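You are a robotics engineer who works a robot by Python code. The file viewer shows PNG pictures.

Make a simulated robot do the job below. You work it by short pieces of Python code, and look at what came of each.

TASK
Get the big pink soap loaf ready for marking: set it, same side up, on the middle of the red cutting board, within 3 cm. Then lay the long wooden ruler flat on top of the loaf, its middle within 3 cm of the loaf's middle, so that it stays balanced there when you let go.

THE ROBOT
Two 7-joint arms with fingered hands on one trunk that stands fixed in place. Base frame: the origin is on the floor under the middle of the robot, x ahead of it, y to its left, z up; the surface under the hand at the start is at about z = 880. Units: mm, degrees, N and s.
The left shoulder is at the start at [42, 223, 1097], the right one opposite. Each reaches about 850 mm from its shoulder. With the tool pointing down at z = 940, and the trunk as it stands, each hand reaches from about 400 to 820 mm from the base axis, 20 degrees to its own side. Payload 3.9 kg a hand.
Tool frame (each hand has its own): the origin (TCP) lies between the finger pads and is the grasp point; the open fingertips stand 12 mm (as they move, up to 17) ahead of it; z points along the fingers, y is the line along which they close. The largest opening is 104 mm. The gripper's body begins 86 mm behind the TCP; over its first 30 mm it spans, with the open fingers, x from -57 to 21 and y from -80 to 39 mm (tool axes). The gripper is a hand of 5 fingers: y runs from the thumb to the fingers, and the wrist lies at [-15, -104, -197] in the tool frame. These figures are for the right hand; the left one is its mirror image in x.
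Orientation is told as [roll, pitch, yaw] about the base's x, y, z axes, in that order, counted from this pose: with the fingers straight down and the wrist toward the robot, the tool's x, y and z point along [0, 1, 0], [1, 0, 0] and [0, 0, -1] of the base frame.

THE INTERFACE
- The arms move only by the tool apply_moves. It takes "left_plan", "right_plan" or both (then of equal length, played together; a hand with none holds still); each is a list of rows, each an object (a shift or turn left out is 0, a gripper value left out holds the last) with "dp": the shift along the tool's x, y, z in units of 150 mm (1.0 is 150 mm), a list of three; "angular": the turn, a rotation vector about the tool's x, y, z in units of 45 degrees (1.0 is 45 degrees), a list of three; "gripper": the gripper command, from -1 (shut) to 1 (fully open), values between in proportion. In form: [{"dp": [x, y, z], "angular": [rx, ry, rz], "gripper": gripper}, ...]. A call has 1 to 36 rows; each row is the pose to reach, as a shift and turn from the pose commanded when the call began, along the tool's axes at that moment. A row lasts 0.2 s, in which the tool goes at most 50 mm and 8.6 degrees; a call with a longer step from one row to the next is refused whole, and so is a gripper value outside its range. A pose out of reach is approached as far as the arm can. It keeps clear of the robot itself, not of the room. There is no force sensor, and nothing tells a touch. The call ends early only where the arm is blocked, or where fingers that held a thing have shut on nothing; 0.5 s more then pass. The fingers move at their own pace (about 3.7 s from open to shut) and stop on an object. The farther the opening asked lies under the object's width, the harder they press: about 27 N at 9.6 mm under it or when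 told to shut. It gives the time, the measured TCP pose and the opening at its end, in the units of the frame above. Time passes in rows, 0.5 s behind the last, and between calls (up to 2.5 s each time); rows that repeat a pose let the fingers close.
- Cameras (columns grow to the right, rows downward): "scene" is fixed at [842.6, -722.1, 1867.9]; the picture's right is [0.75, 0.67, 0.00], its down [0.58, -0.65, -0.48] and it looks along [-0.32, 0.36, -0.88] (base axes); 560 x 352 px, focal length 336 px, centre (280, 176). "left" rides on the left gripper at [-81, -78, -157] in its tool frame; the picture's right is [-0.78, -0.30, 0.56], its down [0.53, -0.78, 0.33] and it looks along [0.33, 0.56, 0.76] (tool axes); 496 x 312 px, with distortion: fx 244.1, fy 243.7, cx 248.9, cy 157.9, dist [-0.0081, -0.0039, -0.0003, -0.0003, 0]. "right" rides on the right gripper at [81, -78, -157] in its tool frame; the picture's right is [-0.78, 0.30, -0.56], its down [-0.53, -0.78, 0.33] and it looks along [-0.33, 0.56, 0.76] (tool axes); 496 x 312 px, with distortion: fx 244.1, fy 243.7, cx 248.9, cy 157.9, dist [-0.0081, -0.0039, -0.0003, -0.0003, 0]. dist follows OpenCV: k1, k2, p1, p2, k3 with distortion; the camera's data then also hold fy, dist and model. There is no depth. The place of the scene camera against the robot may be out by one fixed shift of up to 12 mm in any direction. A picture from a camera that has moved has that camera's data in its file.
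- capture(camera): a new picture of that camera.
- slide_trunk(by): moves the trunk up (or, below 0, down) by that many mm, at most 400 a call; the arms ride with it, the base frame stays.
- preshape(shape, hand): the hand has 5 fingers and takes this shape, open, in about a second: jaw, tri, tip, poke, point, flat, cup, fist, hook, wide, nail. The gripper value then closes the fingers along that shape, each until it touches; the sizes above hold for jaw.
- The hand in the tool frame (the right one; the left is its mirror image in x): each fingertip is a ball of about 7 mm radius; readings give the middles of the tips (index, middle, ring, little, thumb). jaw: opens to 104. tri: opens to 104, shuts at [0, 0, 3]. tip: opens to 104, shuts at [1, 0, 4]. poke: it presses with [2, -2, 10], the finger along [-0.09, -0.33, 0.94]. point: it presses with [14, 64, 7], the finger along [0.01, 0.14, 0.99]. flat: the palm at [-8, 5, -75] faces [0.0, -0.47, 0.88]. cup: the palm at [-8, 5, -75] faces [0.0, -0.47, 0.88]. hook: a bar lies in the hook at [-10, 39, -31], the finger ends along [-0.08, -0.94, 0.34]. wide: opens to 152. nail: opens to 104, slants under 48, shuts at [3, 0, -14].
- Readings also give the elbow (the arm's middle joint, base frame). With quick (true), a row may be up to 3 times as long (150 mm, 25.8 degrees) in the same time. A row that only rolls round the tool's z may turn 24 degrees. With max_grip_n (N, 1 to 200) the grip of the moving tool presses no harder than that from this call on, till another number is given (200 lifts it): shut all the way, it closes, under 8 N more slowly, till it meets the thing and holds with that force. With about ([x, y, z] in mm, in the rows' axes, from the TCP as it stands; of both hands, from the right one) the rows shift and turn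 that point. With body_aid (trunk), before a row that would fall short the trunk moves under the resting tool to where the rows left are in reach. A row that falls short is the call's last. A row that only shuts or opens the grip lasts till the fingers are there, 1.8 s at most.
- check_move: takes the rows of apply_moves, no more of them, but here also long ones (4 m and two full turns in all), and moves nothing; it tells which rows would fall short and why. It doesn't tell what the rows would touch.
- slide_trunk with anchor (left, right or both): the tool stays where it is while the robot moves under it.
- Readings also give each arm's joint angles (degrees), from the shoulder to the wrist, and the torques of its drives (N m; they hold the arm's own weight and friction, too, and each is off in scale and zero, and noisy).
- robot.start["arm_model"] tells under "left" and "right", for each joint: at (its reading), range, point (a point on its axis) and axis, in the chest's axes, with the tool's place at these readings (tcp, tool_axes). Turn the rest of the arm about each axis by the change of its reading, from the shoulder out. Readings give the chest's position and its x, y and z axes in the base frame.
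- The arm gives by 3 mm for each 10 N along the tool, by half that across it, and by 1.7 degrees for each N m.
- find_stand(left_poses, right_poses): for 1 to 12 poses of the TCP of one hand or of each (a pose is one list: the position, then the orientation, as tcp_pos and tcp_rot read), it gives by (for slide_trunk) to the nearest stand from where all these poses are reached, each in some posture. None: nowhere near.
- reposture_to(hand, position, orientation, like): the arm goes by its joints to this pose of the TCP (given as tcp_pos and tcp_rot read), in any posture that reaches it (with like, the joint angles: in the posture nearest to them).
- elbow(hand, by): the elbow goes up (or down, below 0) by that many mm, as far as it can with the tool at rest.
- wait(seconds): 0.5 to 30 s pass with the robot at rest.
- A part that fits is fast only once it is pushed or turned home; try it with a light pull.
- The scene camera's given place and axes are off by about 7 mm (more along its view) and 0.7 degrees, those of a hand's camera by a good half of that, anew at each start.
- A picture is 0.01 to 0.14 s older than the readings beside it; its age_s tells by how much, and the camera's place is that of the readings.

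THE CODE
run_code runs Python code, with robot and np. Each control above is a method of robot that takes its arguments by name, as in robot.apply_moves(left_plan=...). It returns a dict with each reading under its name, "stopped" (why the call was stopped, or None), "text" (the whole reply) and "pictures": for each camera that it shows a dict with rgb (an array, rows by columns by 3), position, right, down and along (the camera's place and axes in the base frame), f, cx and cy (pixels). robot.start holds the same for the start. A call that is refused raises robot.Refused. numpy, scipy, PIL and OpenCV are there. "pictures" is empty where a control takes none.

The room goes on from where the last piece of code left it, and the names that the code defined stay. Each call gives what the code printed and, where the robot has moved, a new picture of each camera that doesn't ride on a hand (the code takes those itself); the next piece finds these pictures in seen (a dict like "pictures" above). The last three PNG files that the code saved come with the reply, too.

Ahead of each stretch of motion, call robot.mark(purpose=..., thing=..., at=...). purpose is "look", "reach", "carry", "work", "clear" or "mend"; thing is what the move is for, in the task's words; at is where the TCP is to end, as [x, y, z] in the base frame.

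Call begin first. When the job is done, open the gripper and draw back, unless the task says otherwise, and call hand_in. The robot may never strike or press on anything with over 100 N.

Request:
begin()

```text
The code runs in /workdir/runs/start0.
t: 0.0
left_tcp_pos: [529.5, -17.9, 1145.2]
left_tcp_rot: [0.2, 0.1, -0.1]
left_opening: 103.5
left_shape: jaw
left_fingertips: [[-6.6, 57.7, 2.8], [11.0, 58.6, 4.2], [27.9, 60.8, -0.2], [42.8, 57.3, -19.1], [0.4, -59.0, 1.1]]
left_joint angles: [109.7, 7.3, -61.3, 80.8, 61.2, -109.0, 62.5]
left_joint torques: [16.97, -0.26, 6.02, 0.91, -0.48, 0.44, -0.01]
left_elbow: [358.4, 245.7, 1180.6]
right_tcp_pos: [337.0, -443.7, 1169.8]
right_tcp_rot: [0.1, 0.0, -0.1]
right_opening: 103.8
right_shape: jaw
right_fingertips: [[6.4, 57.7, 3.0], [-10.2, 58.9, 4.3], [-28.4, 59.9, -0.4], [-42.8, 56.8, -18.7], [0.5, -59.5, 2.2]]
right_joint angles: [37.2, 102.0, 15.5, 107.4, 104.2, -95.1, 20.3]
right_joint torques: [4.55, 11.39, 5.81, -2.26, -0.17, 0.73, 0.06]
right_elbow: [17.4, -542.4, 1171.6]
trunk travel left (down, up): [-217.0, 175.0]
chest position: [3.5, -2.8, 1100.6]
chest axes: [[0.9938, 0.0002, -0.1108], [0.0, 1.0, 0.0021], [0.1108, -0.0021, 0.9938]]
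at 0 s; pictures: scene
```

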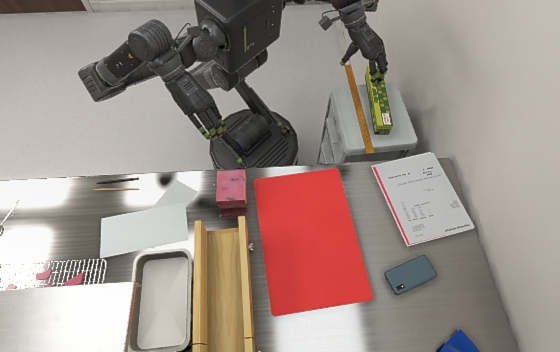

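```python
from PIL import Image
import cv2, json
print(robot.start.keys())
print(robot.start['text'])
print(robot.start['arm_model'])
def save(p,name,s=3):
    im=Image.fromarray(p['rgb']); im=im.resize((im.width*s,im.height*s),Image.BICUBIC); im.save(name)
P0={}
for c in ['scene','left','right']:
    r=robot.capture(camera=c); p=r['pictures'][c]; P0[c]=p
    print(c,{k:v for k,v in p.items() if k!='rgb'})
    save(p,c+'.png')
```

```text
dict_keys(['stopped', 'text', 't', 'left_tcp_pos', 'left_tcp_rot', 'left_opening', 'left_shape', 'left_fingertips', 'left_joint angles', 'left_joint torques', 'left_elbow', 'right_tcp_pos', 'right_tcp_rot', 'right_opening', 'right_shape', 'right_fingertips', 'right_joint angles', 'right_joint torques', 'right_elbow', 'trunk travel left (down, up)', 'chest position', 'chest axes', 'pictures', 'arm_model'])
t: 0.0
left_tcp_pos: [529.5, -17.9, 1145.2]
left_tcp_rot: [0.2, 0.1, -0.1]
left_opening: 103.5
left_shape: jaw
left_fingertips: [[-6.6, 57.7, 2.8], [11.0, 58.6, 4.2], [27.9, 60.8, -0.2], [42.8, 57.3, -19.1], [0.4, -59.0, 1.1]]
left_joint angles: [109.7, 7.3, -61.3, 80.8, 61.2, -109.0, 62.5]
left_joint torques: [16.97, -0.26, 6.02, 0.91, -0.48, 0.44, -0.01]
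left_elbow: [358.4, 245.7, 1180.6]
right_tcp_pos: [337.0, -443.7, 1169.8]
right_tcp_rot: [0.1, 0.0, -0.1]
right_opening: 103.8
right_shape: jaw
right_fingertips: [[6.4, 57.7, 3.0], [-10.2, 58.9, 4.3], [-28.4, 59.9, -0.4], [-42.8, 56.8, -18.7], [0.5, -59.5, 2.2]]
right_joint angles: [37.2, 102.0, 15.5, 107.4, 104.2, -95.1, 20.3]
right_joint torques: [4.55, 11.39, 5.81, -2.26, -0.17, 0.73, 0.06]
right_elbow: [17.4, -542.4, 1171.6]
trunk travel left (down, up): [-217.0, 175.0]
chest position: [3.5, -2.8, 1100.6]
chest axes: [[0.9938, 0.0002, -0.1108], [0.0, 1.0, 0.0021], [0.1108, -0.0021, 0.9938]]
{'left': {'at': [109.69, 7.33, -61.3, 80.76, 61.22, -109.02, 62.54], 'range': [[-66.0, 170.0], [-23.0, 147.0], [-147.0, 147.0], [2.0, 144.0], [-164.0, 164.0], [-115.0, 115.0], [-172.0, 172.0]], 'point': [[39.1, 155.9, 0.2], [39.1, 225.4, 0.1], [130.9, 238.0, 33.0], [343.8, 250.0, 119.5], [371.5, 174.3, 176.7], [390.7, 2.2, 287.5], [428.5, 2.0, 247.5]], 'axis': [[-0.0002, -1.0, 0.0021], [-0.3377, 0.0021, 0.9413], [-0.9336, -0.1281, -0.3346], [0.3537, -0.4781, -0.8039], [-0.0937, 0.8371, -0.539], [-0.6454, -0.4633, -0.6073], [-0.6862, 0.0024, 0.7274]], 'slides': [False, False, False, False, False, False, False], 'tcp': [516.3, -13.4, 103.1], 'tool_axes': [[-0.0001, 1.0, -0.0034], [0.9939, 0.0005, 0.1102], [0.1102, -0.0034, -0.9939]]}, 'right': {'at': [37.2, 101.99, 15.54, 107.41, 104.15, -95.12, 20.26], 'range': [[-66.0, 170.0], [-23.0, 147.0], [-147.0, 147.0], [2.0, 144.0], [-164.0, 164.0], [-115.0, 115.0], [-172.0, 172.0]], 'point': [[39.0, -151.2, 0.9], [39.0, -220.7, 1.0], [26.6, -316.8, 17.5], [9.9, -539.9, 71.7], [70.9, -524.6, 147.9], [198.0, -453.2, 292.9], [235.8, -453.4, 252.9]], 'axis': [[-0.0002, -1.0, 0.0021], [-0.796, -0.0011, -0.6053], [-0.126, -0.9778, 0.1674], [-0.7836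, 0.2016, 0.5876], [0.6181, 0.3472, 0.7053], [0.2516, -0.9374, 0.241], [0.6866, -0.0026, -0.727]], 'slides': [False, False, False, False, False, False, False], 'tcp': [323.7, -438.9, 108.4], 'tool_axes': [[0.0002, 1.0, -0.0034], [0.9938, 0.0002, 0.1108], [0.1108, -0.0034, -0.9938]]}}
scene {'position': array([ 842.6, -722.1, 1867.9]), 'right': array([0.7458, 0.6661, 0.    ]), 'down': array([ 0.5845, -0.6544, -0.4797]), 'along': array([-0.3195,  0.3577, -0.8774]), 'f': 335.5, 'cx': 280.0, 'cy': 176.0, 'age_s': 0.035}
left {'position': array([ 451.2,  -99.6, 1299.9]), 'right': array([-0.2964, -0.7761, -0.5567]), 'down': array([-0.7774,  0.5345, -0.3314]), 'along': array([ 0.5547,  0.3346, -0.7618]), 'f': 244.1, 'cx': 248.9, 'cy': 157.9, 'fy': 243.7, 'dist': array([-0.0081, -0.0039, -0.0003, -0.0003,  0.    ]), 'model': 'radial', 'age_s': 0.025}
right {'position': array([ 259.7, -362.9, 1327.1]), 'right': array([ 0.2959, -0.7765,  0.5562]), 'down': array([-0.7771, -0.5344, -0.3325]), 'along': array([ 0.5555, -0.3339, -0.7617]), 'f': 244.1, 'cx': 248.9, 'cy': 157.9, 'fy': 243.7, 'dist': array([-0.0081, -0.0039, -0.0003, -0.0003,  0.    ]), 'model': 'radial', 'age_s': 0.056}
at 0 s; pictures: scene.png, left.png, right.png
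```

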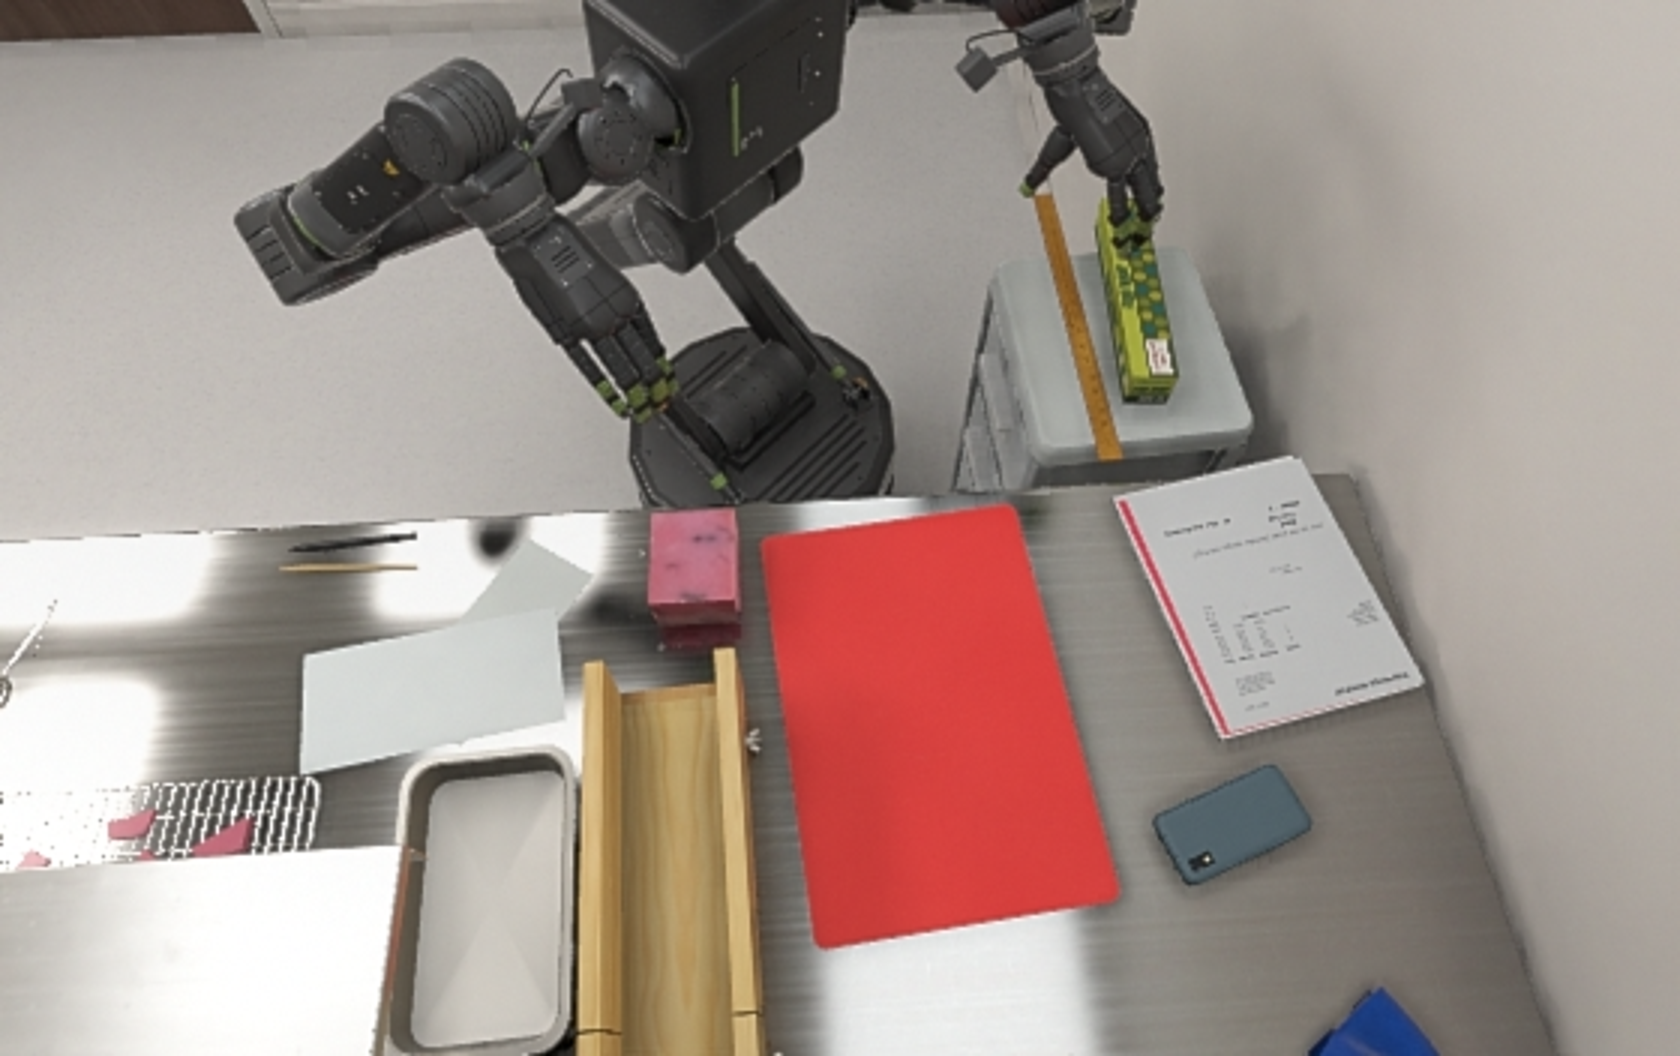

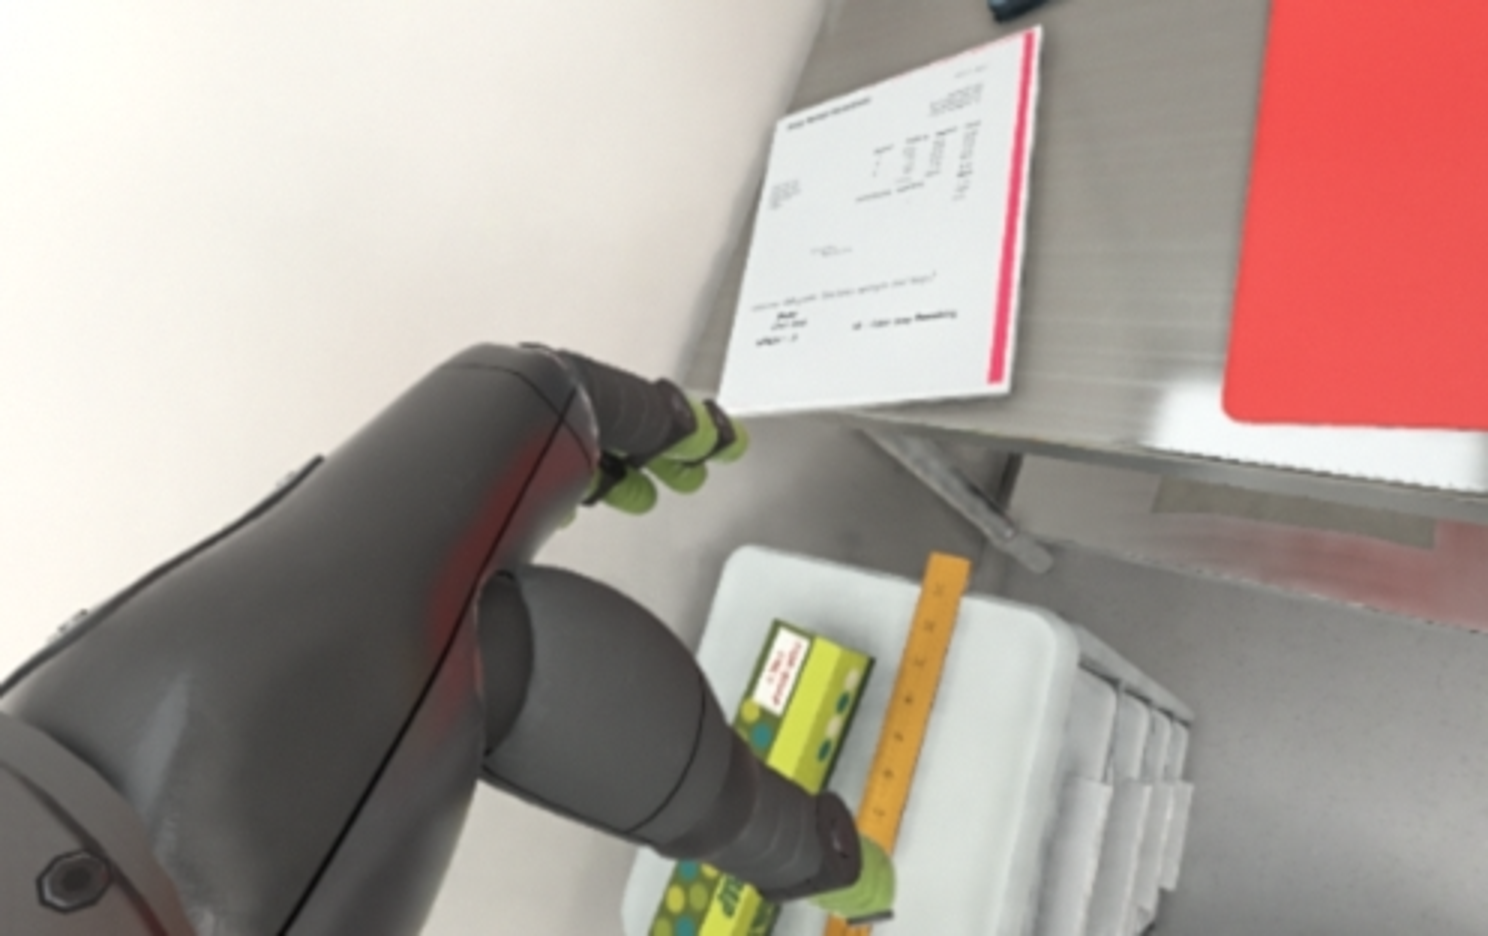

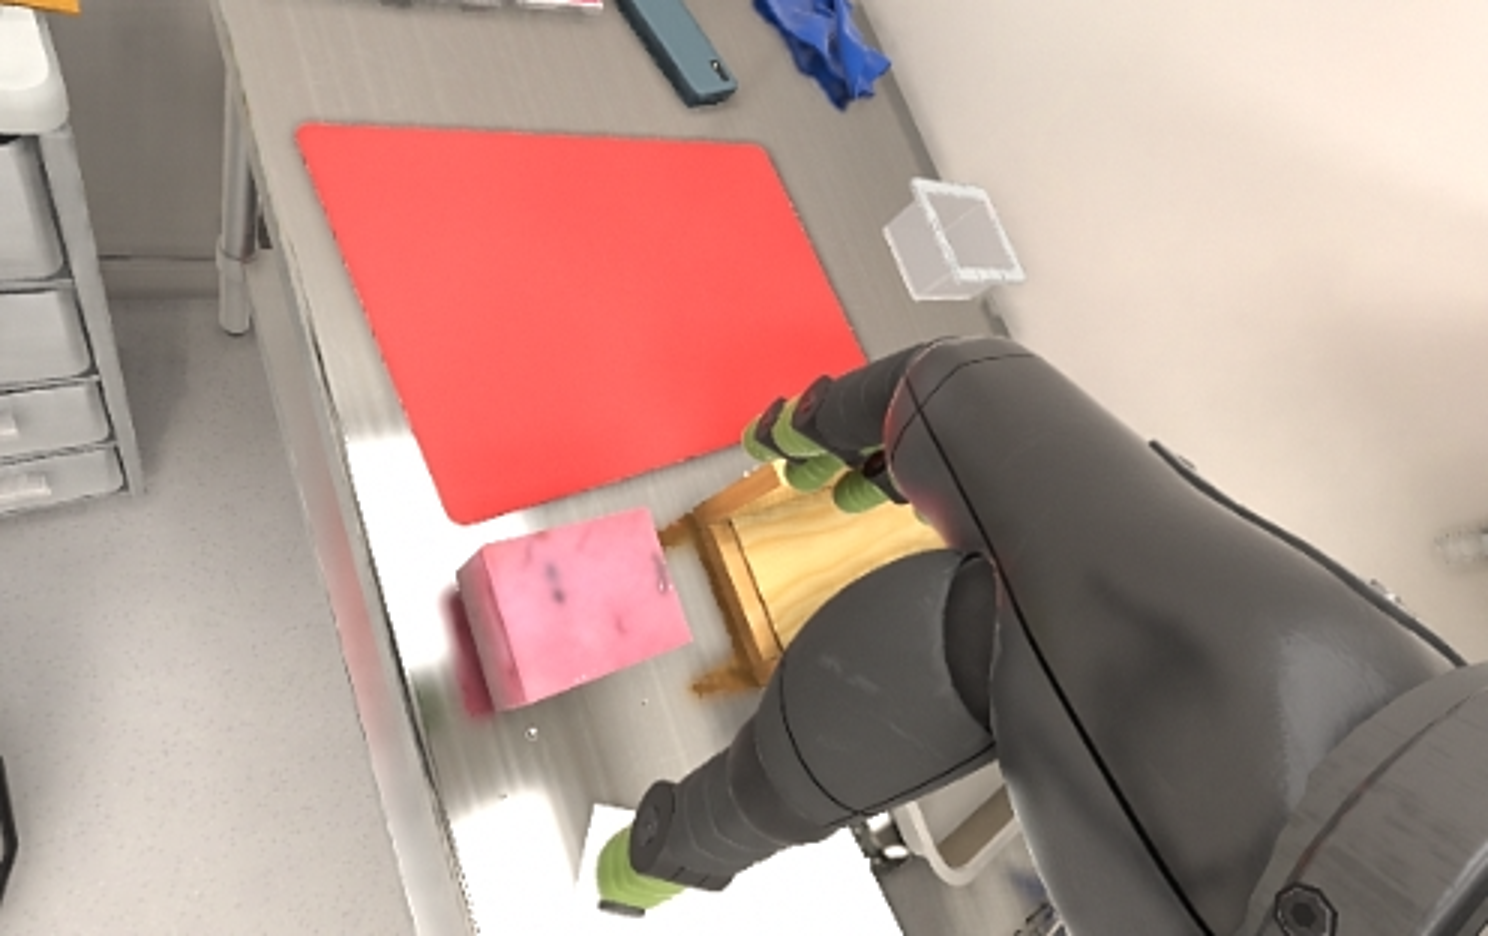

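```python
from PIL import ImageDraw
def crop(p,box,name,s=8,grid=10):
    x0,y0,x1,y1=box
    im=Image.fromarray(p['rgb']).crop(box).resize(((x1-x0)*s,(y1-y0)*s),Image.BICUBIC)
    d=ImageDraw.Draw(im)
    for x in range((x0//grid+1)*grid,x1,grid):
        X=(x-x0+0.5)*s; d.line([X,0,X,8],fill=(255,255,0)); d.text((X+2,8),str(x),fill=(0,0,255))
        for y in range((y0//grid+1)*grid,y1,grid):
            Y=(y-y0+0.5)*s; d.line([X-2,Y,X+2,Y],fill=(0,255,255)); d.line([X,Y-2,X,Y+2],fill=(0,255,255))
    for y in range((y0//grid+1)*grid,y1,grid):
        Y=(y-y0+0.5)*s; d.text((2,Y-5),str(y),fill=(0,0,255))
    im.save(name)
def ray(p,u,v):
    if 'dist' in p:
        K=np.array([[p['f'],0,p['cx']],[0,p['fy'],p['cy']],[0,0,1]])
        x,y=cv2.undistortPoints(np.array([[[u,v]]],float),K,np.array(p['dist']))[0,0]
    else:
        x=(u-p['cx'])/p['f']; y=(v-p['cy'])/p['f']
    d=x*p['right']+y*p['down']+p['along']
    return np.array(p['position'],float), d/np.linalg.norm(d)
def onz(p,u,v,z):
    o,d=ray(p,u,v); return o+d*(z-o[2])/d[2]
def proj(p,X):
    X=np.array(X,float)-p['position']
    c=np.array([X@p['right'],X@p['down'],X@p['along']])
    if 'dist' in p:
        K=np.array([[p['f'],0,p['cx']],[0,p['fy'],p['cy']],[0,0,1]])
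        return cv2.projectPoints(c.reshape(1,3),np.zeros(3),np.zeros(3),K,np.array(p['dist']))[0].ravel()
    return np.array([p['cx']+p['f']*c[0]/c[2],p['cy']+p['f']*c[1]/c[2]])
def tri(*obs):
    A=np.zeros((3,3));b=np.zeros(3);R=[]
    for p,u,v in obs:
        o,d=ray(p,u,v);M=np.eye(3)-np.outer(d,d);A+=M;b+=M@o;R.append((o,M))
    X=np.linalg.solve(A,b)
    return X,[round(float(np.linalg.norm(M@(X-o))),1) for o,M in R]
np.set_printoptions(precision=1,suppress=True)
crop(P0['scene'],(195,155,275,235),'a.png',12)
crop(P0['right'],(135,150,255,250),'b.png',10)
crop(P0['scene'],(315,50,425,170),'c.png',9)
```

```text
at 0 s; pictures: a.png, b.png, c.png
```

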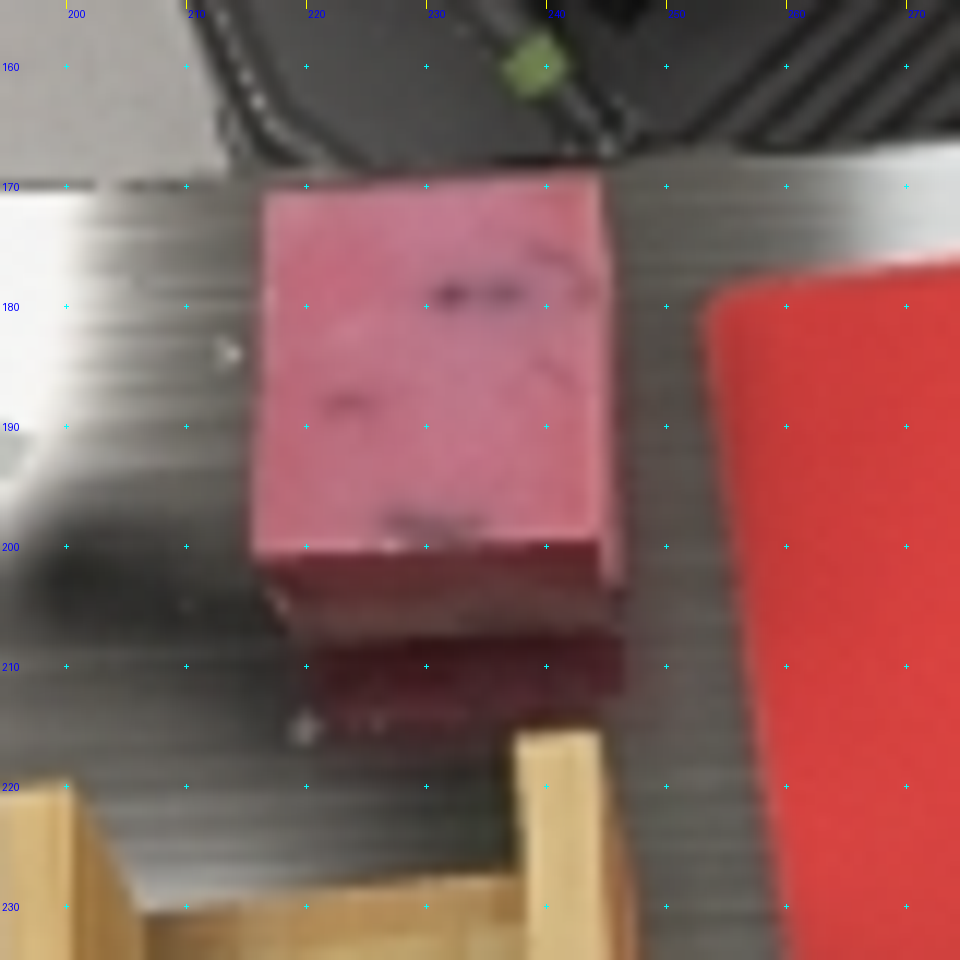

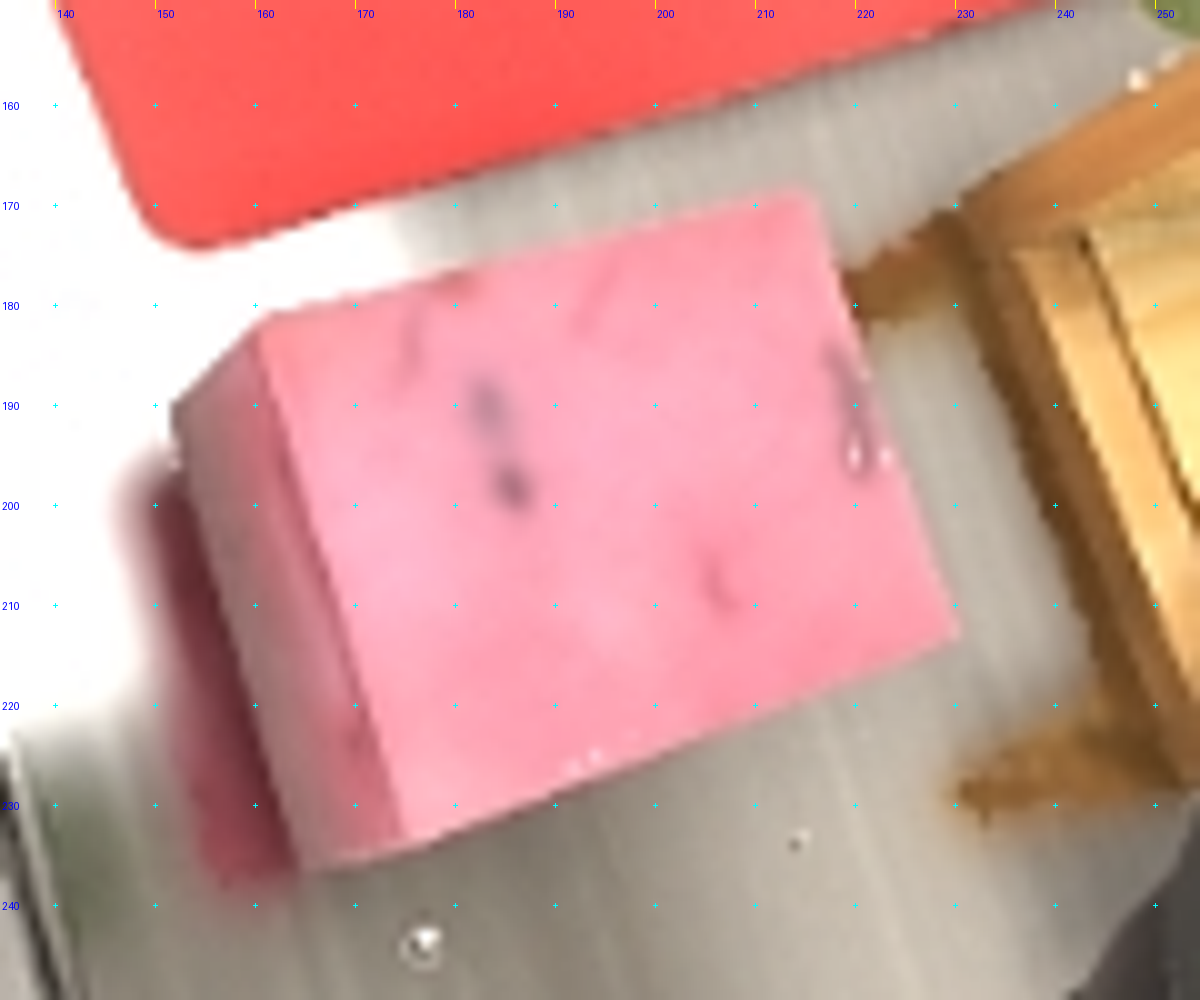

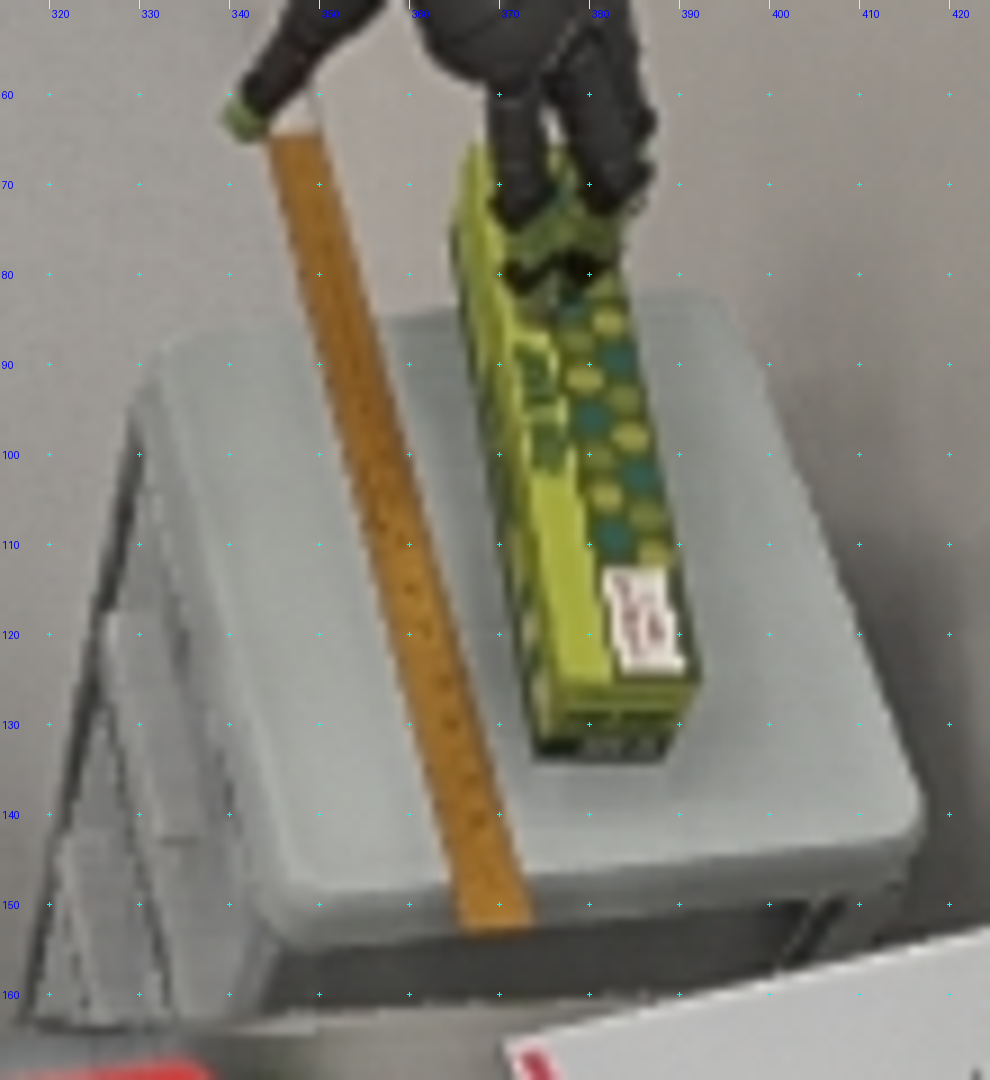

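```python
S,L,Rr=P0['scene'],P0['left'],P0['right']
c=[tri((S,216.3,170.2),(Rr,175.2,234.3)),tri((S,244.4,168.8),(Rr,160.5,181.2)),tri((S,244.4,199.2),(Rr,215.5,168)),tri((S,215.5,200.7),(Rr,230.5,213))]
for x in c: print(x)
C=np.array([x[0] for x in c]); print(C.mean(0),[np.linalg.norm(C[i]-C[(i+1)%4]) for i in range(4)])
print('spot',tri((S,232,179),(Rr,185.7,198.3)))
print('drop',tri((S,213.5,184),(Rr,176.7,244)))
crop(L,(200,170,400,312),'a.png',7)
crop(Rr,(0,0,120,80),'b.png',10)
crop(S,(240,155,390,325),'c.png',6)
```

```text
(array([ 341.6, -463. ,  942.6]), [1.1, 1.1])
(array([ 404.1, -402.1,  943.9]), [0.8, 0.8])
(array([ 478.2, -476.1,  941.6]), [0.1, 0.1])
(array([ 416.5, -537.4,  940.9]), [0.5, 0.5])
[ 410.1 -469.6  942.2] [np.float64(87.3068039190482), np.float64(104.7938383979167), np.float64(87.0492466583712), np.float64(105.57033617312717)]
spot (array([ 400.2, -452.1,  940.9]), [0.3, 0.3])
drop (array([ 341. , -488.5,  883.1]), [1.1, 1.1])
at 0 s; pictures: a.png, b.png, c.png
```

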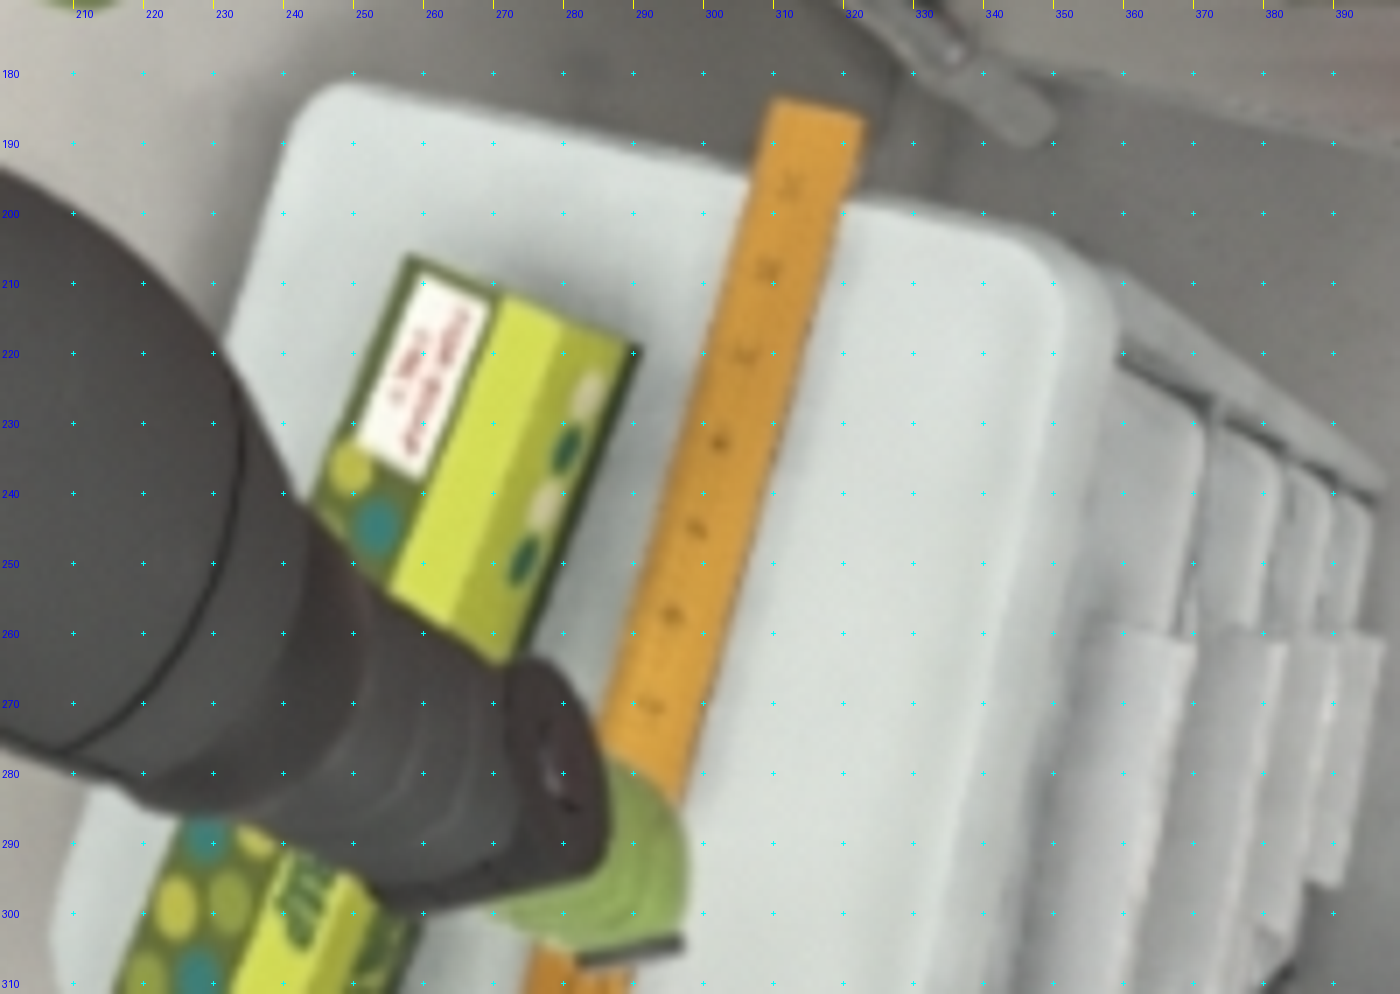

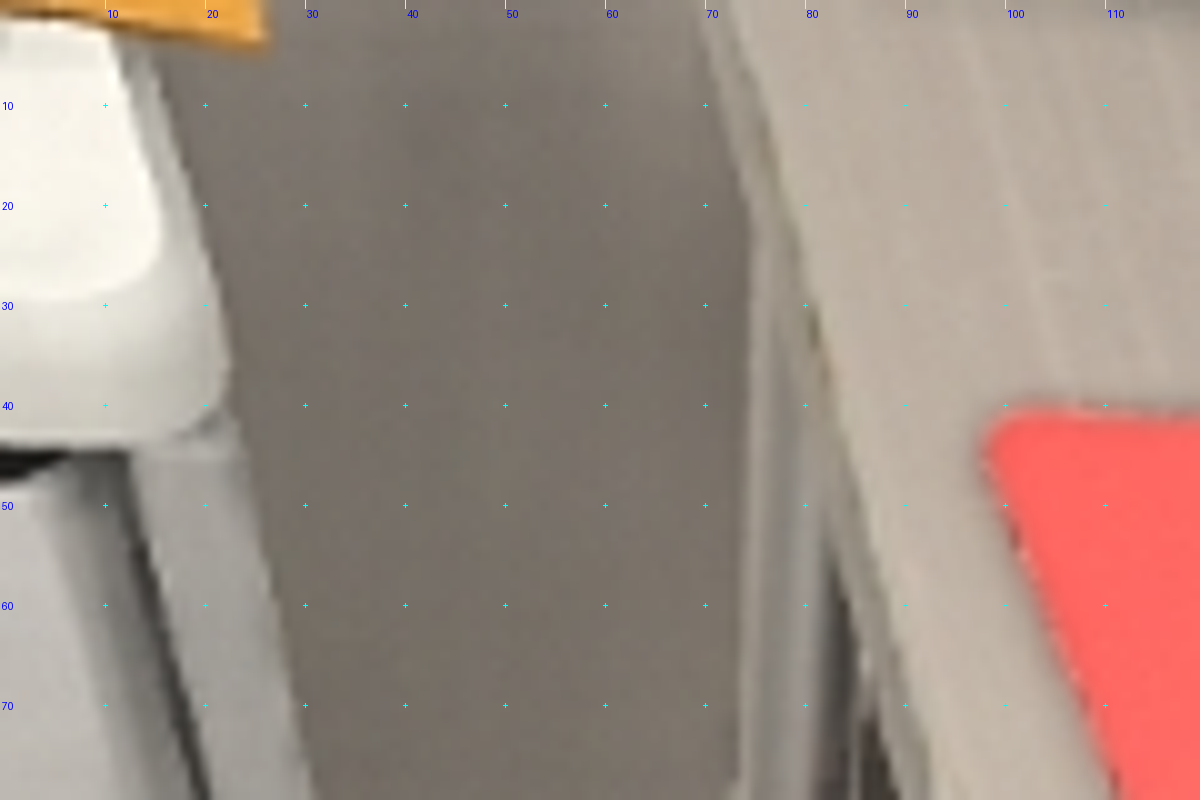

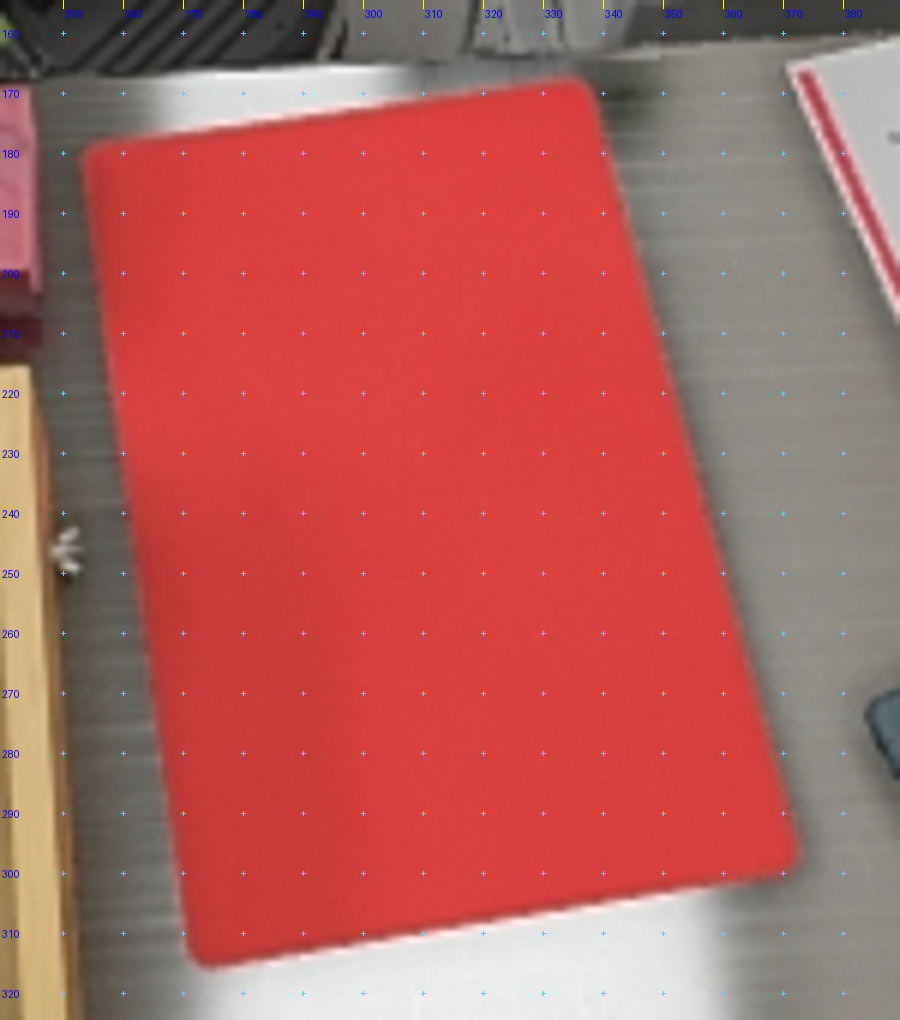

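```python
print('board near-left',tri((S,338,166.3),(Rr,96.3,39.8),(L,406.5,140.5)))
print('board near-left',tri((S,338,166.3),(Rr,96.3,39.8)))
print('board near-right',tri((S,252.8,178.5),(Rr,150.5,175.5)))
print('board far-left',tri((S,373.7,299.5),(Rr,255,47.5)))
for z in (884,890):
    B=np.array([onz(S,u,v,z) for u,v in [(338,166.3),(252.8,178.5),(271.3,316.5),(373.7,299.5)]]); print(B,B.mean(0),[np.linalg.norm(B[i]-B[(i+1)%4]) for i in range(4)])
print('ruler end a',tri((S,365.7,153),(L,323.3,186.5)),tri((S,365.7,153),(L,323.3,186.5),(Rr,26.3,4)))
print('ruler end b',tri((S,374.2,152.6),(L,309.7,183.3)))
print('box top corner',tri((S,392.3,125),(L,257.5,205.7)),tri((S,376,125.7),(L,280,215)))
print('box bottom corner',tri((S,373.8,134),(L,291.5,219)))
for z in (780,800,820):
    print(z,[onz(S,u,v,z) for u,v in [(365.7,153),(374.2,152.6),(343.8,64.5),(350.2,64.3)]])
    print(z,[onz(L,u,v,z) for u,v in [(323.3,186.5),(309.7,183.3),(289.7,310),(274.3,310)]])
```

```text
board near-left (array([ 605.9, -172.2,  893.5]), [5.3, 3.5, 3.9])
board near-left (array([ 607.2, -167.7,  888.1]), [3.1, 3.1])
board near-right (array([ 424.8, -389.1,  887.5]), [0.5, 0.5])
board far-left (array([ 938.6, -442.6,  885.8]), [2.7, 2.7])
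[[ 606.2 -161.8  884. ]
 [ 423.1 -388.4  884. ]
 [ 756.8 -661.5  884. ]
 [ 939.6 -439.4  884. ]] [ 681.4 -412.8  884. ] [np.float64(291.3245919371006), np.float64(431.2178405337746), np.float64(287.72468604055183), np.float64(433.8697681568736)]
[[ 607.7 -165.2  890. ]
 [ 425.7 -390.4  890. ]
 [ 757.3 -661.9  890. ]
 [ 939.  -441.1  890. ]] [ 682.4 -414.7  890. ] [np.float64(289.5480419303696), np.float64(428.588196217073), np.float64(285.9700889105149), np.float64(431.22395190629805)]
ruler end a (array([633.5, -20.1, 829.6]), [2.2, 2.2]) (array([632.7, -17.7, 823.6]), [3.3, 3.5, 3.1])
ruler end b (array([655.2,   2.2, 828.1]), [3.1, 3.1])
box top corner (array([647. , 107.5, 881.7]), [3.5, 3.5]) (array([605.2,  66.9, 883. ]), [1.3, 1.3])
box bottom corner (array([607.1,  69.7, 829.3]), [3.3, 3.3])
780 [array([624.8,  15.7, 780. ]), array([648.1,  38.9, 780. ]), array([279. , 341.4, 780. ]), array([299.9, 361.6, 780. ])]
780 [array([650.9, -13.6, 780. ]), array([673.4,   9.9, 780. ]), array([459.7, 164.2, 780. ]), array([469.5, 198.1, 780. ])]
800 [array([628.8,   2.1, 800. ]), array([651.7,  24.9, 800. ]), array([289.4, 321.8, 800. ]), array([309.8, 341.7, 800. ])]
800 [array([643.2, -16.9, 800. ]), array([664.9,   5.6, 800. ]), array([459.4, 154. , 800. ]), array([468.8, 186.6, 800. ])]
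820 [array([632.8, -11.5, 820. ]), array([655.3,  10.9, 820. ]), array([299.8, 302.3, 820. ]), array([319.8, 321.8, 820. ])]
820 [array([635.6, -20.2, 820. ]), array([656.3,   1.4, 820. ]), array([459. , 143.9, 820. ]), array([468.1, 175.2, 820. ])]
at 0 s; pictures: none, as the robot has not moved
```

```python
for yaw in (20,30,40,51):
    r=robot.find_stand(right_poses=[[410,-470,915,0,0,44.5],[682,-414,922,0,0,yaw],[682,-414,1000,0,0,yaw]]); print(yaw,r['text'])
    r=robot.find_stand(right_poses=[[478,150,822,0,0,46],[682,-414,945,0,0,yaw],[682,-414,1000,0,0,yaw]]); print(yaw,r['text'])
for yaw in (-45,-90,46,-134):
    print('L',robot.find_stand(left_poses=[[682,-414,950,0,0,yaw]])['text'])
crop(S,(180,205,280,352),'a.png',7)
crop(Rr,(200,120,330,250),'b.png',8)
crop(S,(380,0,560,200),'c.png',5)
```

```text
20 by: -100.0
20 by: -100.0
30 by: None
30 by: None
40 by: None
40 by: None
51 by: None
51 by: None
L by: None
L by: None
L by: None
L by: None
at 0 s; pictures: scene, a.png, b.png, c.png
```

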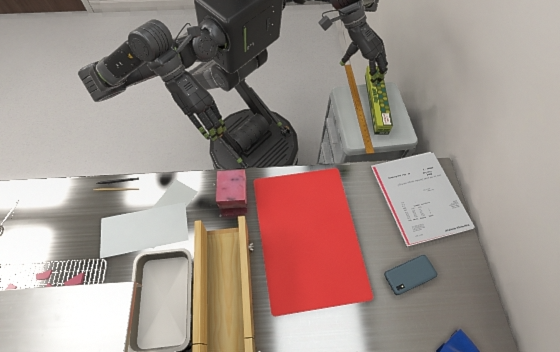

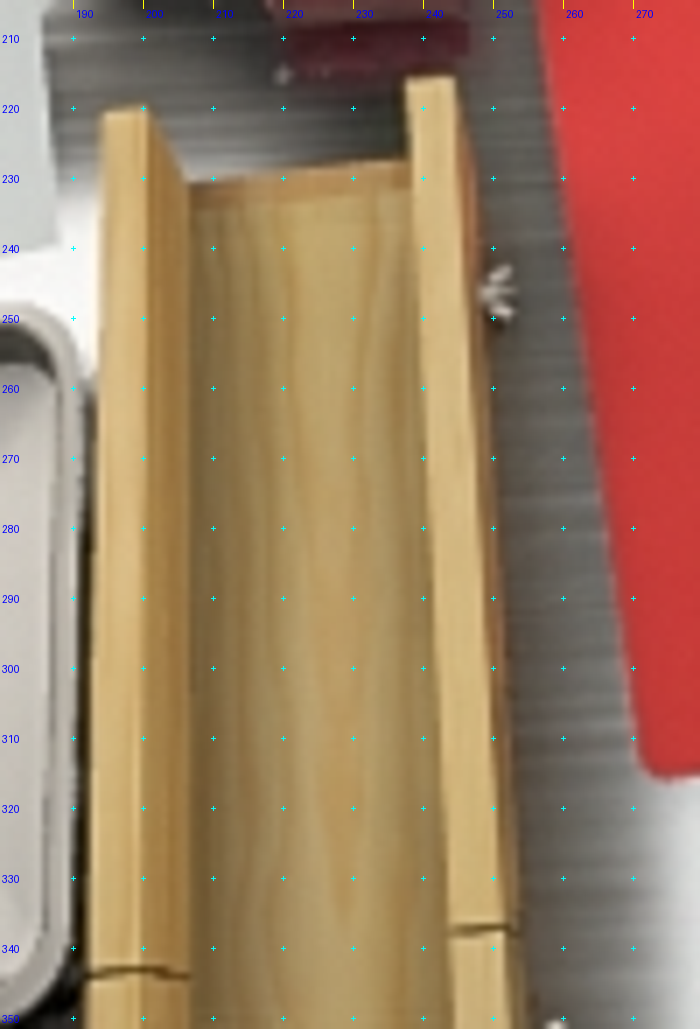

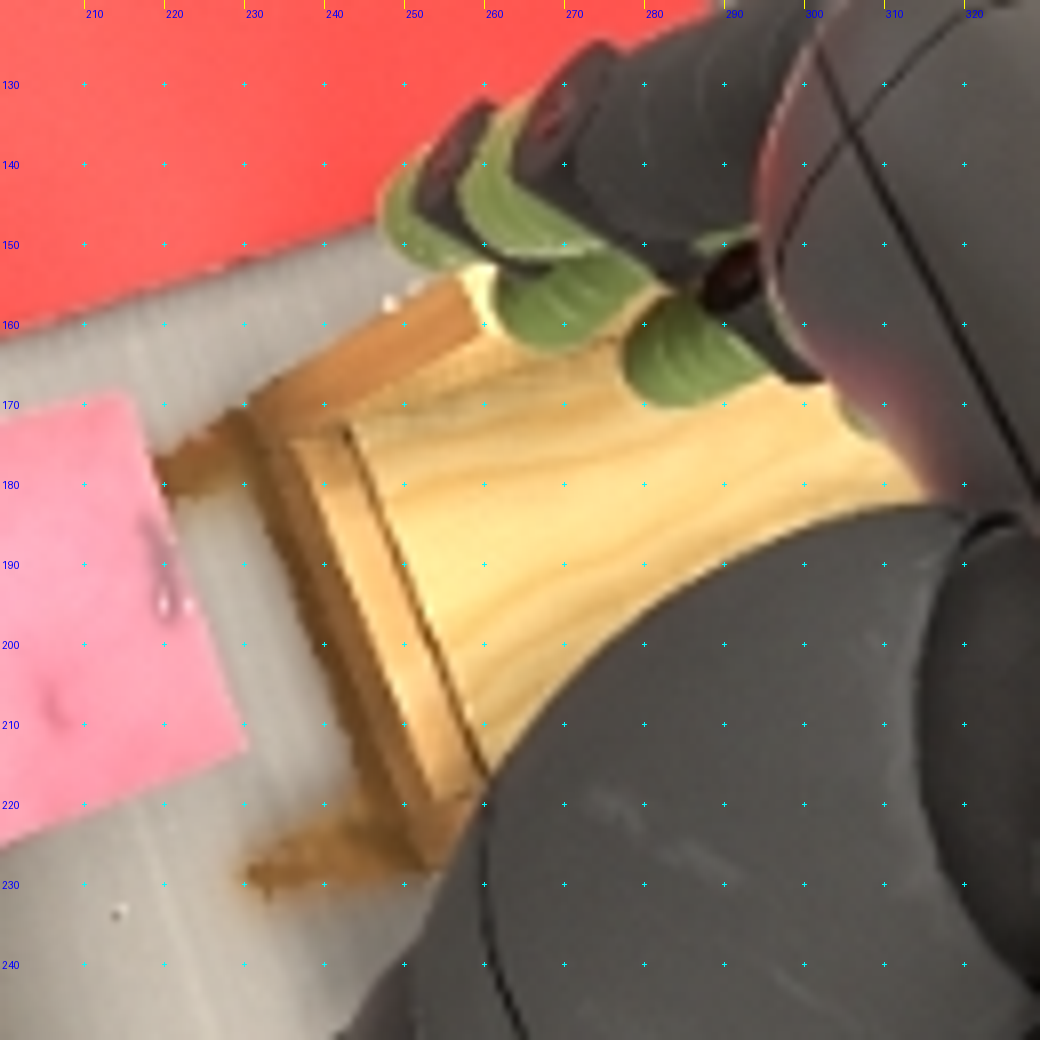

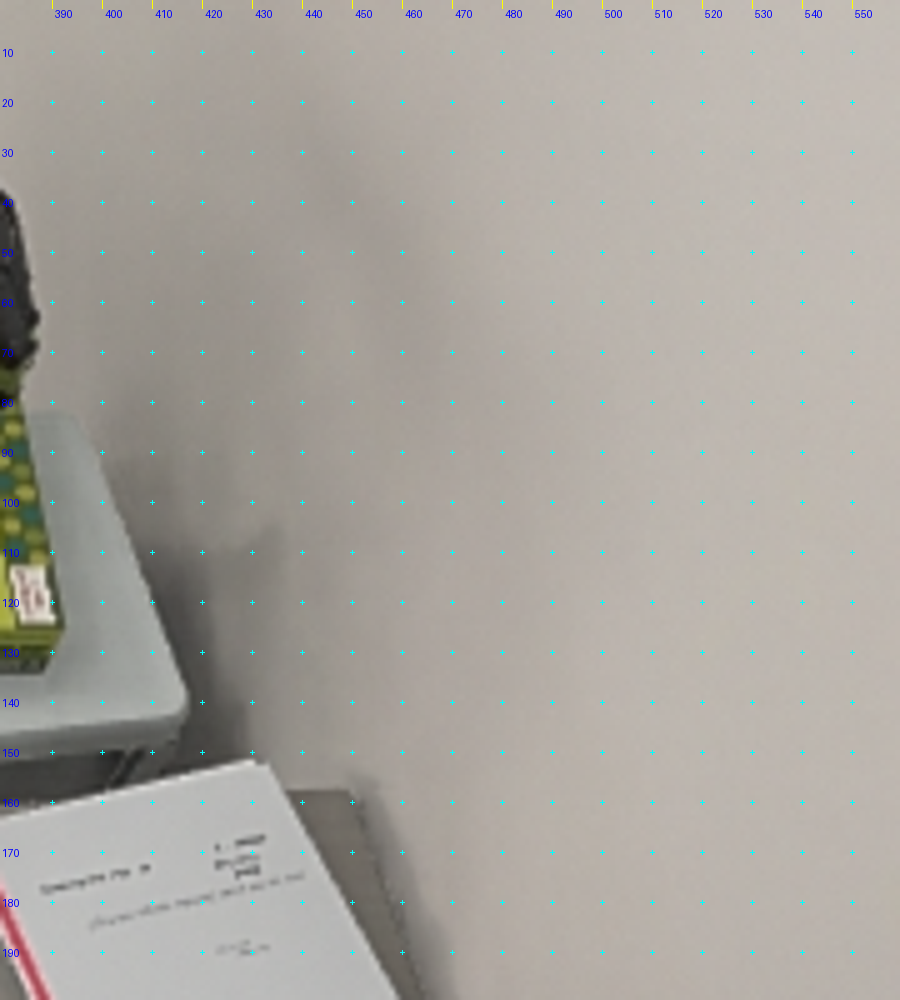

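```python
from scipy.spatial.transform import Rotation as Ro, Slerp
print('mitre top',tri((S,244.4,215.3),(Rr,256.5,154)),tri((S,237.3,215.7),(Rr,260,161)))
print('mitre far',onz(S,251.3,337,975),onz(S,194,220.5,975))
print('table end',onz(S,450,158,882),onz(S,517,350,882))
print('table front',onz(S,0,180.5,882),onz(S,300,165.7,882))
print('cart',[onz(S,u,v,825) for u,v in [(332,86),(394,82),(418,142),(346,149)]])
print('box',[onz(S,u,v,881) for u,v in [(392.3,125),(376,125.7),(367,65.5),(383.5,80)]])
R0=np.array([[0,1,0],[1,0,0],[0,0,-1.]]).T
def Rm(rpy): return Ro.from_euler('xyz',rpy,degrees=True).as_matrix()@R0
def rpy(R): return Ro.from_matrix(R@R0.T).as_euler('xyz',degrees=True)
def Ry(yaw,ty=0,tx=0): return Rm([0,0,yaw])@Ro.from_euler('y',ty,degrees=True).as_matrix()@Ro.from_euler('x',tx,degrees=True).as_matrix()
st=robot.start
cmd={h:(np.array(st[h+'_tcp_pos'],float),Rm(st[h+'_tcp_rot'])) for h in('left','right')}
def rows(h,poses,grips=None):
    p0,Q=cmd[h]; out=[]
    for i,(p,R) in enumerate(poses):
        r={'dp':list(map(float,Q.T@(np.array(p)-p0)/150)),'angular':list(map(float,Ro.from_matrix(Q.T@R).as_rotvec(degrees=True)/45))}
        if grips is not None and grips[i] is not None: r['gripper']=float(grips[i])
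        out.append(r)
    return out
W=np.array([-15,-104,-197.])
for yaw,ty in [(0,0),(10,0),(20,0),(30,0),(30,-10),(40,-15),(51,-15),(51,-20),(51,-25)]:
    R=Ry(yaw,ty); w=np.array([682,-414,922])+R@W
    r=robot.check_move(right_plan=rows('right',[([410,-470,1000],Ry(44.5,ty)),([410,-470,916],Ry(44.5,ty)),([430,-440,1000],Ry(44.5,ty)),([660,-400,970],R),([682,-414,922],R),([682,-414,1000],R)]))
    print(yaw,ty,w,np.linalg.norm(w-[42,-223,1097]),r['text'])
```

```text
mitre top (array([ 529. , -524.1,  983.4]), [1.6, 1.6]) (array([ 517. , -536.9,  985.7]), [0.8, 0.8])
mitre far [ 759.7 -732.8  975. ] [ 431.6 -627.1  975. ]
table end [873.9 123.3 882. ] [1289.5 -294.1  882. ]
table front [-199.4 -953.   882. ] [ 507.8 -245.   882. ]
cart [array([340.2, 164.5, 825. ]), array([520., 355., 825.]), array([752. , 156.2, 825. ]), array([569.3, -49. , 825. ])]
box [array([647.9, 112.3, 881. ]), array([605.2,  69.9, 881. ]), array([405.5, 301.2, 881. ]), array([500.4, 278.5, 881. ])]
0 0 [ 578. -429. 1119.] 574.6442377680298 every row is in reach
right fingertips at the last pose, as now bent (base frame): [[739.0, -406.0, 998.0], [741.0, -423.0, 997.0], [741.0, -440.0, 1001.0], [739.0, -455.0, 1020.0], [622.0, -413.0, 999.0]]
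10 0 [ 582.2 -446.8 1119. ] 585.1359501494774 every row is in reach
right fingertips at the last pose, as now bent (base frame): [[738.0, -397.0, 998.0], [742.0, -413.0, 997.0], [744.0, -430.0, 1001.0], [745.0, -445.0, 1020.0], [623.0, -423.0, 999.0]]
20 0 [ 589.4 -463.7 1119. ] 598.3754006006416 every row is in reach
right fingertips at the last pose, as now bent (base frame): [[734.0, -387.0, 998.0], [741.0, -403.0, 997.0], [747.0, -419.0, 1001.0], [750.0, -433.0, 1020.0], [626.0, -433.0, 999.0]]
30 0 [ 599.4 -479.  1119. ] 613.7972171751029 every row is in reach
right fingertips at the last pose, as now bent (base frame): [[729.0, -378.0, 998.0], [738.0, -393.0, 997.0], [747.0, -407.0, 1001.0], [752.0, -421.0, 1020.0], [630.0, -442.0, 999.0]]
30 -10 [ 582.2 -449.2 1118.6] 586.0470136134728 every row is in reach
right fingertips at the last pose, as now bent (base frame): [[729.0, -379.0, 997.0], [738.0, -393.0, 999.0], [746.0, -407.0, 1006.0], [750.0, -418.0, 1027.0], [631.0, -443.0, 999.0]]
40 -15 [ 578.9 -452.9 1116.2] 584.3348030775801 every row is in reach
right fingertips at the last pose, as now bent (base frame): [[723.0, -371.0, 997.0], [734.0, -384.0, 1000.0], [744.0, -395.0, 1008.0], [749.0, -404.0, 1031.0], [637.0, -451.0, 999.0]]
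51 -15 [ 588.2 -471.9 1116.2] 600.5122493662857 every row is in reach
right fingertips at the last pose, as now bent (base frame): [[714.0, -364.0, 997.0], [728.0, -374.0, 1000.0], [740.0, -384.0, 1008.0], [746.0, -391.0, 1031.0], [645.0, -459.0, 999.0]]
51 -20 [ 575.1 -461.3 1112.2] 584.1712789161089 every row is in reach
right fingertips at the last pose, as now bent (base frame): [[714.0, -365.0, 996.0], [728.0, -374.0, 1001.0], [739.0, -383.0, 1011.0], [744.0, -389.0, 1034.0], [645.0, -459.0, 999.0]]
51 -25 [ 562.4 -451.  1106.9] 568.2471669549353 every row is in reach
right fingertips at the last pose, as now bent (base frame): [[715.0, -365.0, 996.0], [728.0, -374.0, 1002.0], [738.0, -383.0, 1013.0], [741.0, -388.0, 1037.0], [645.0, -459.0, 1000.0]]
at 0 s; pictures: scene
```

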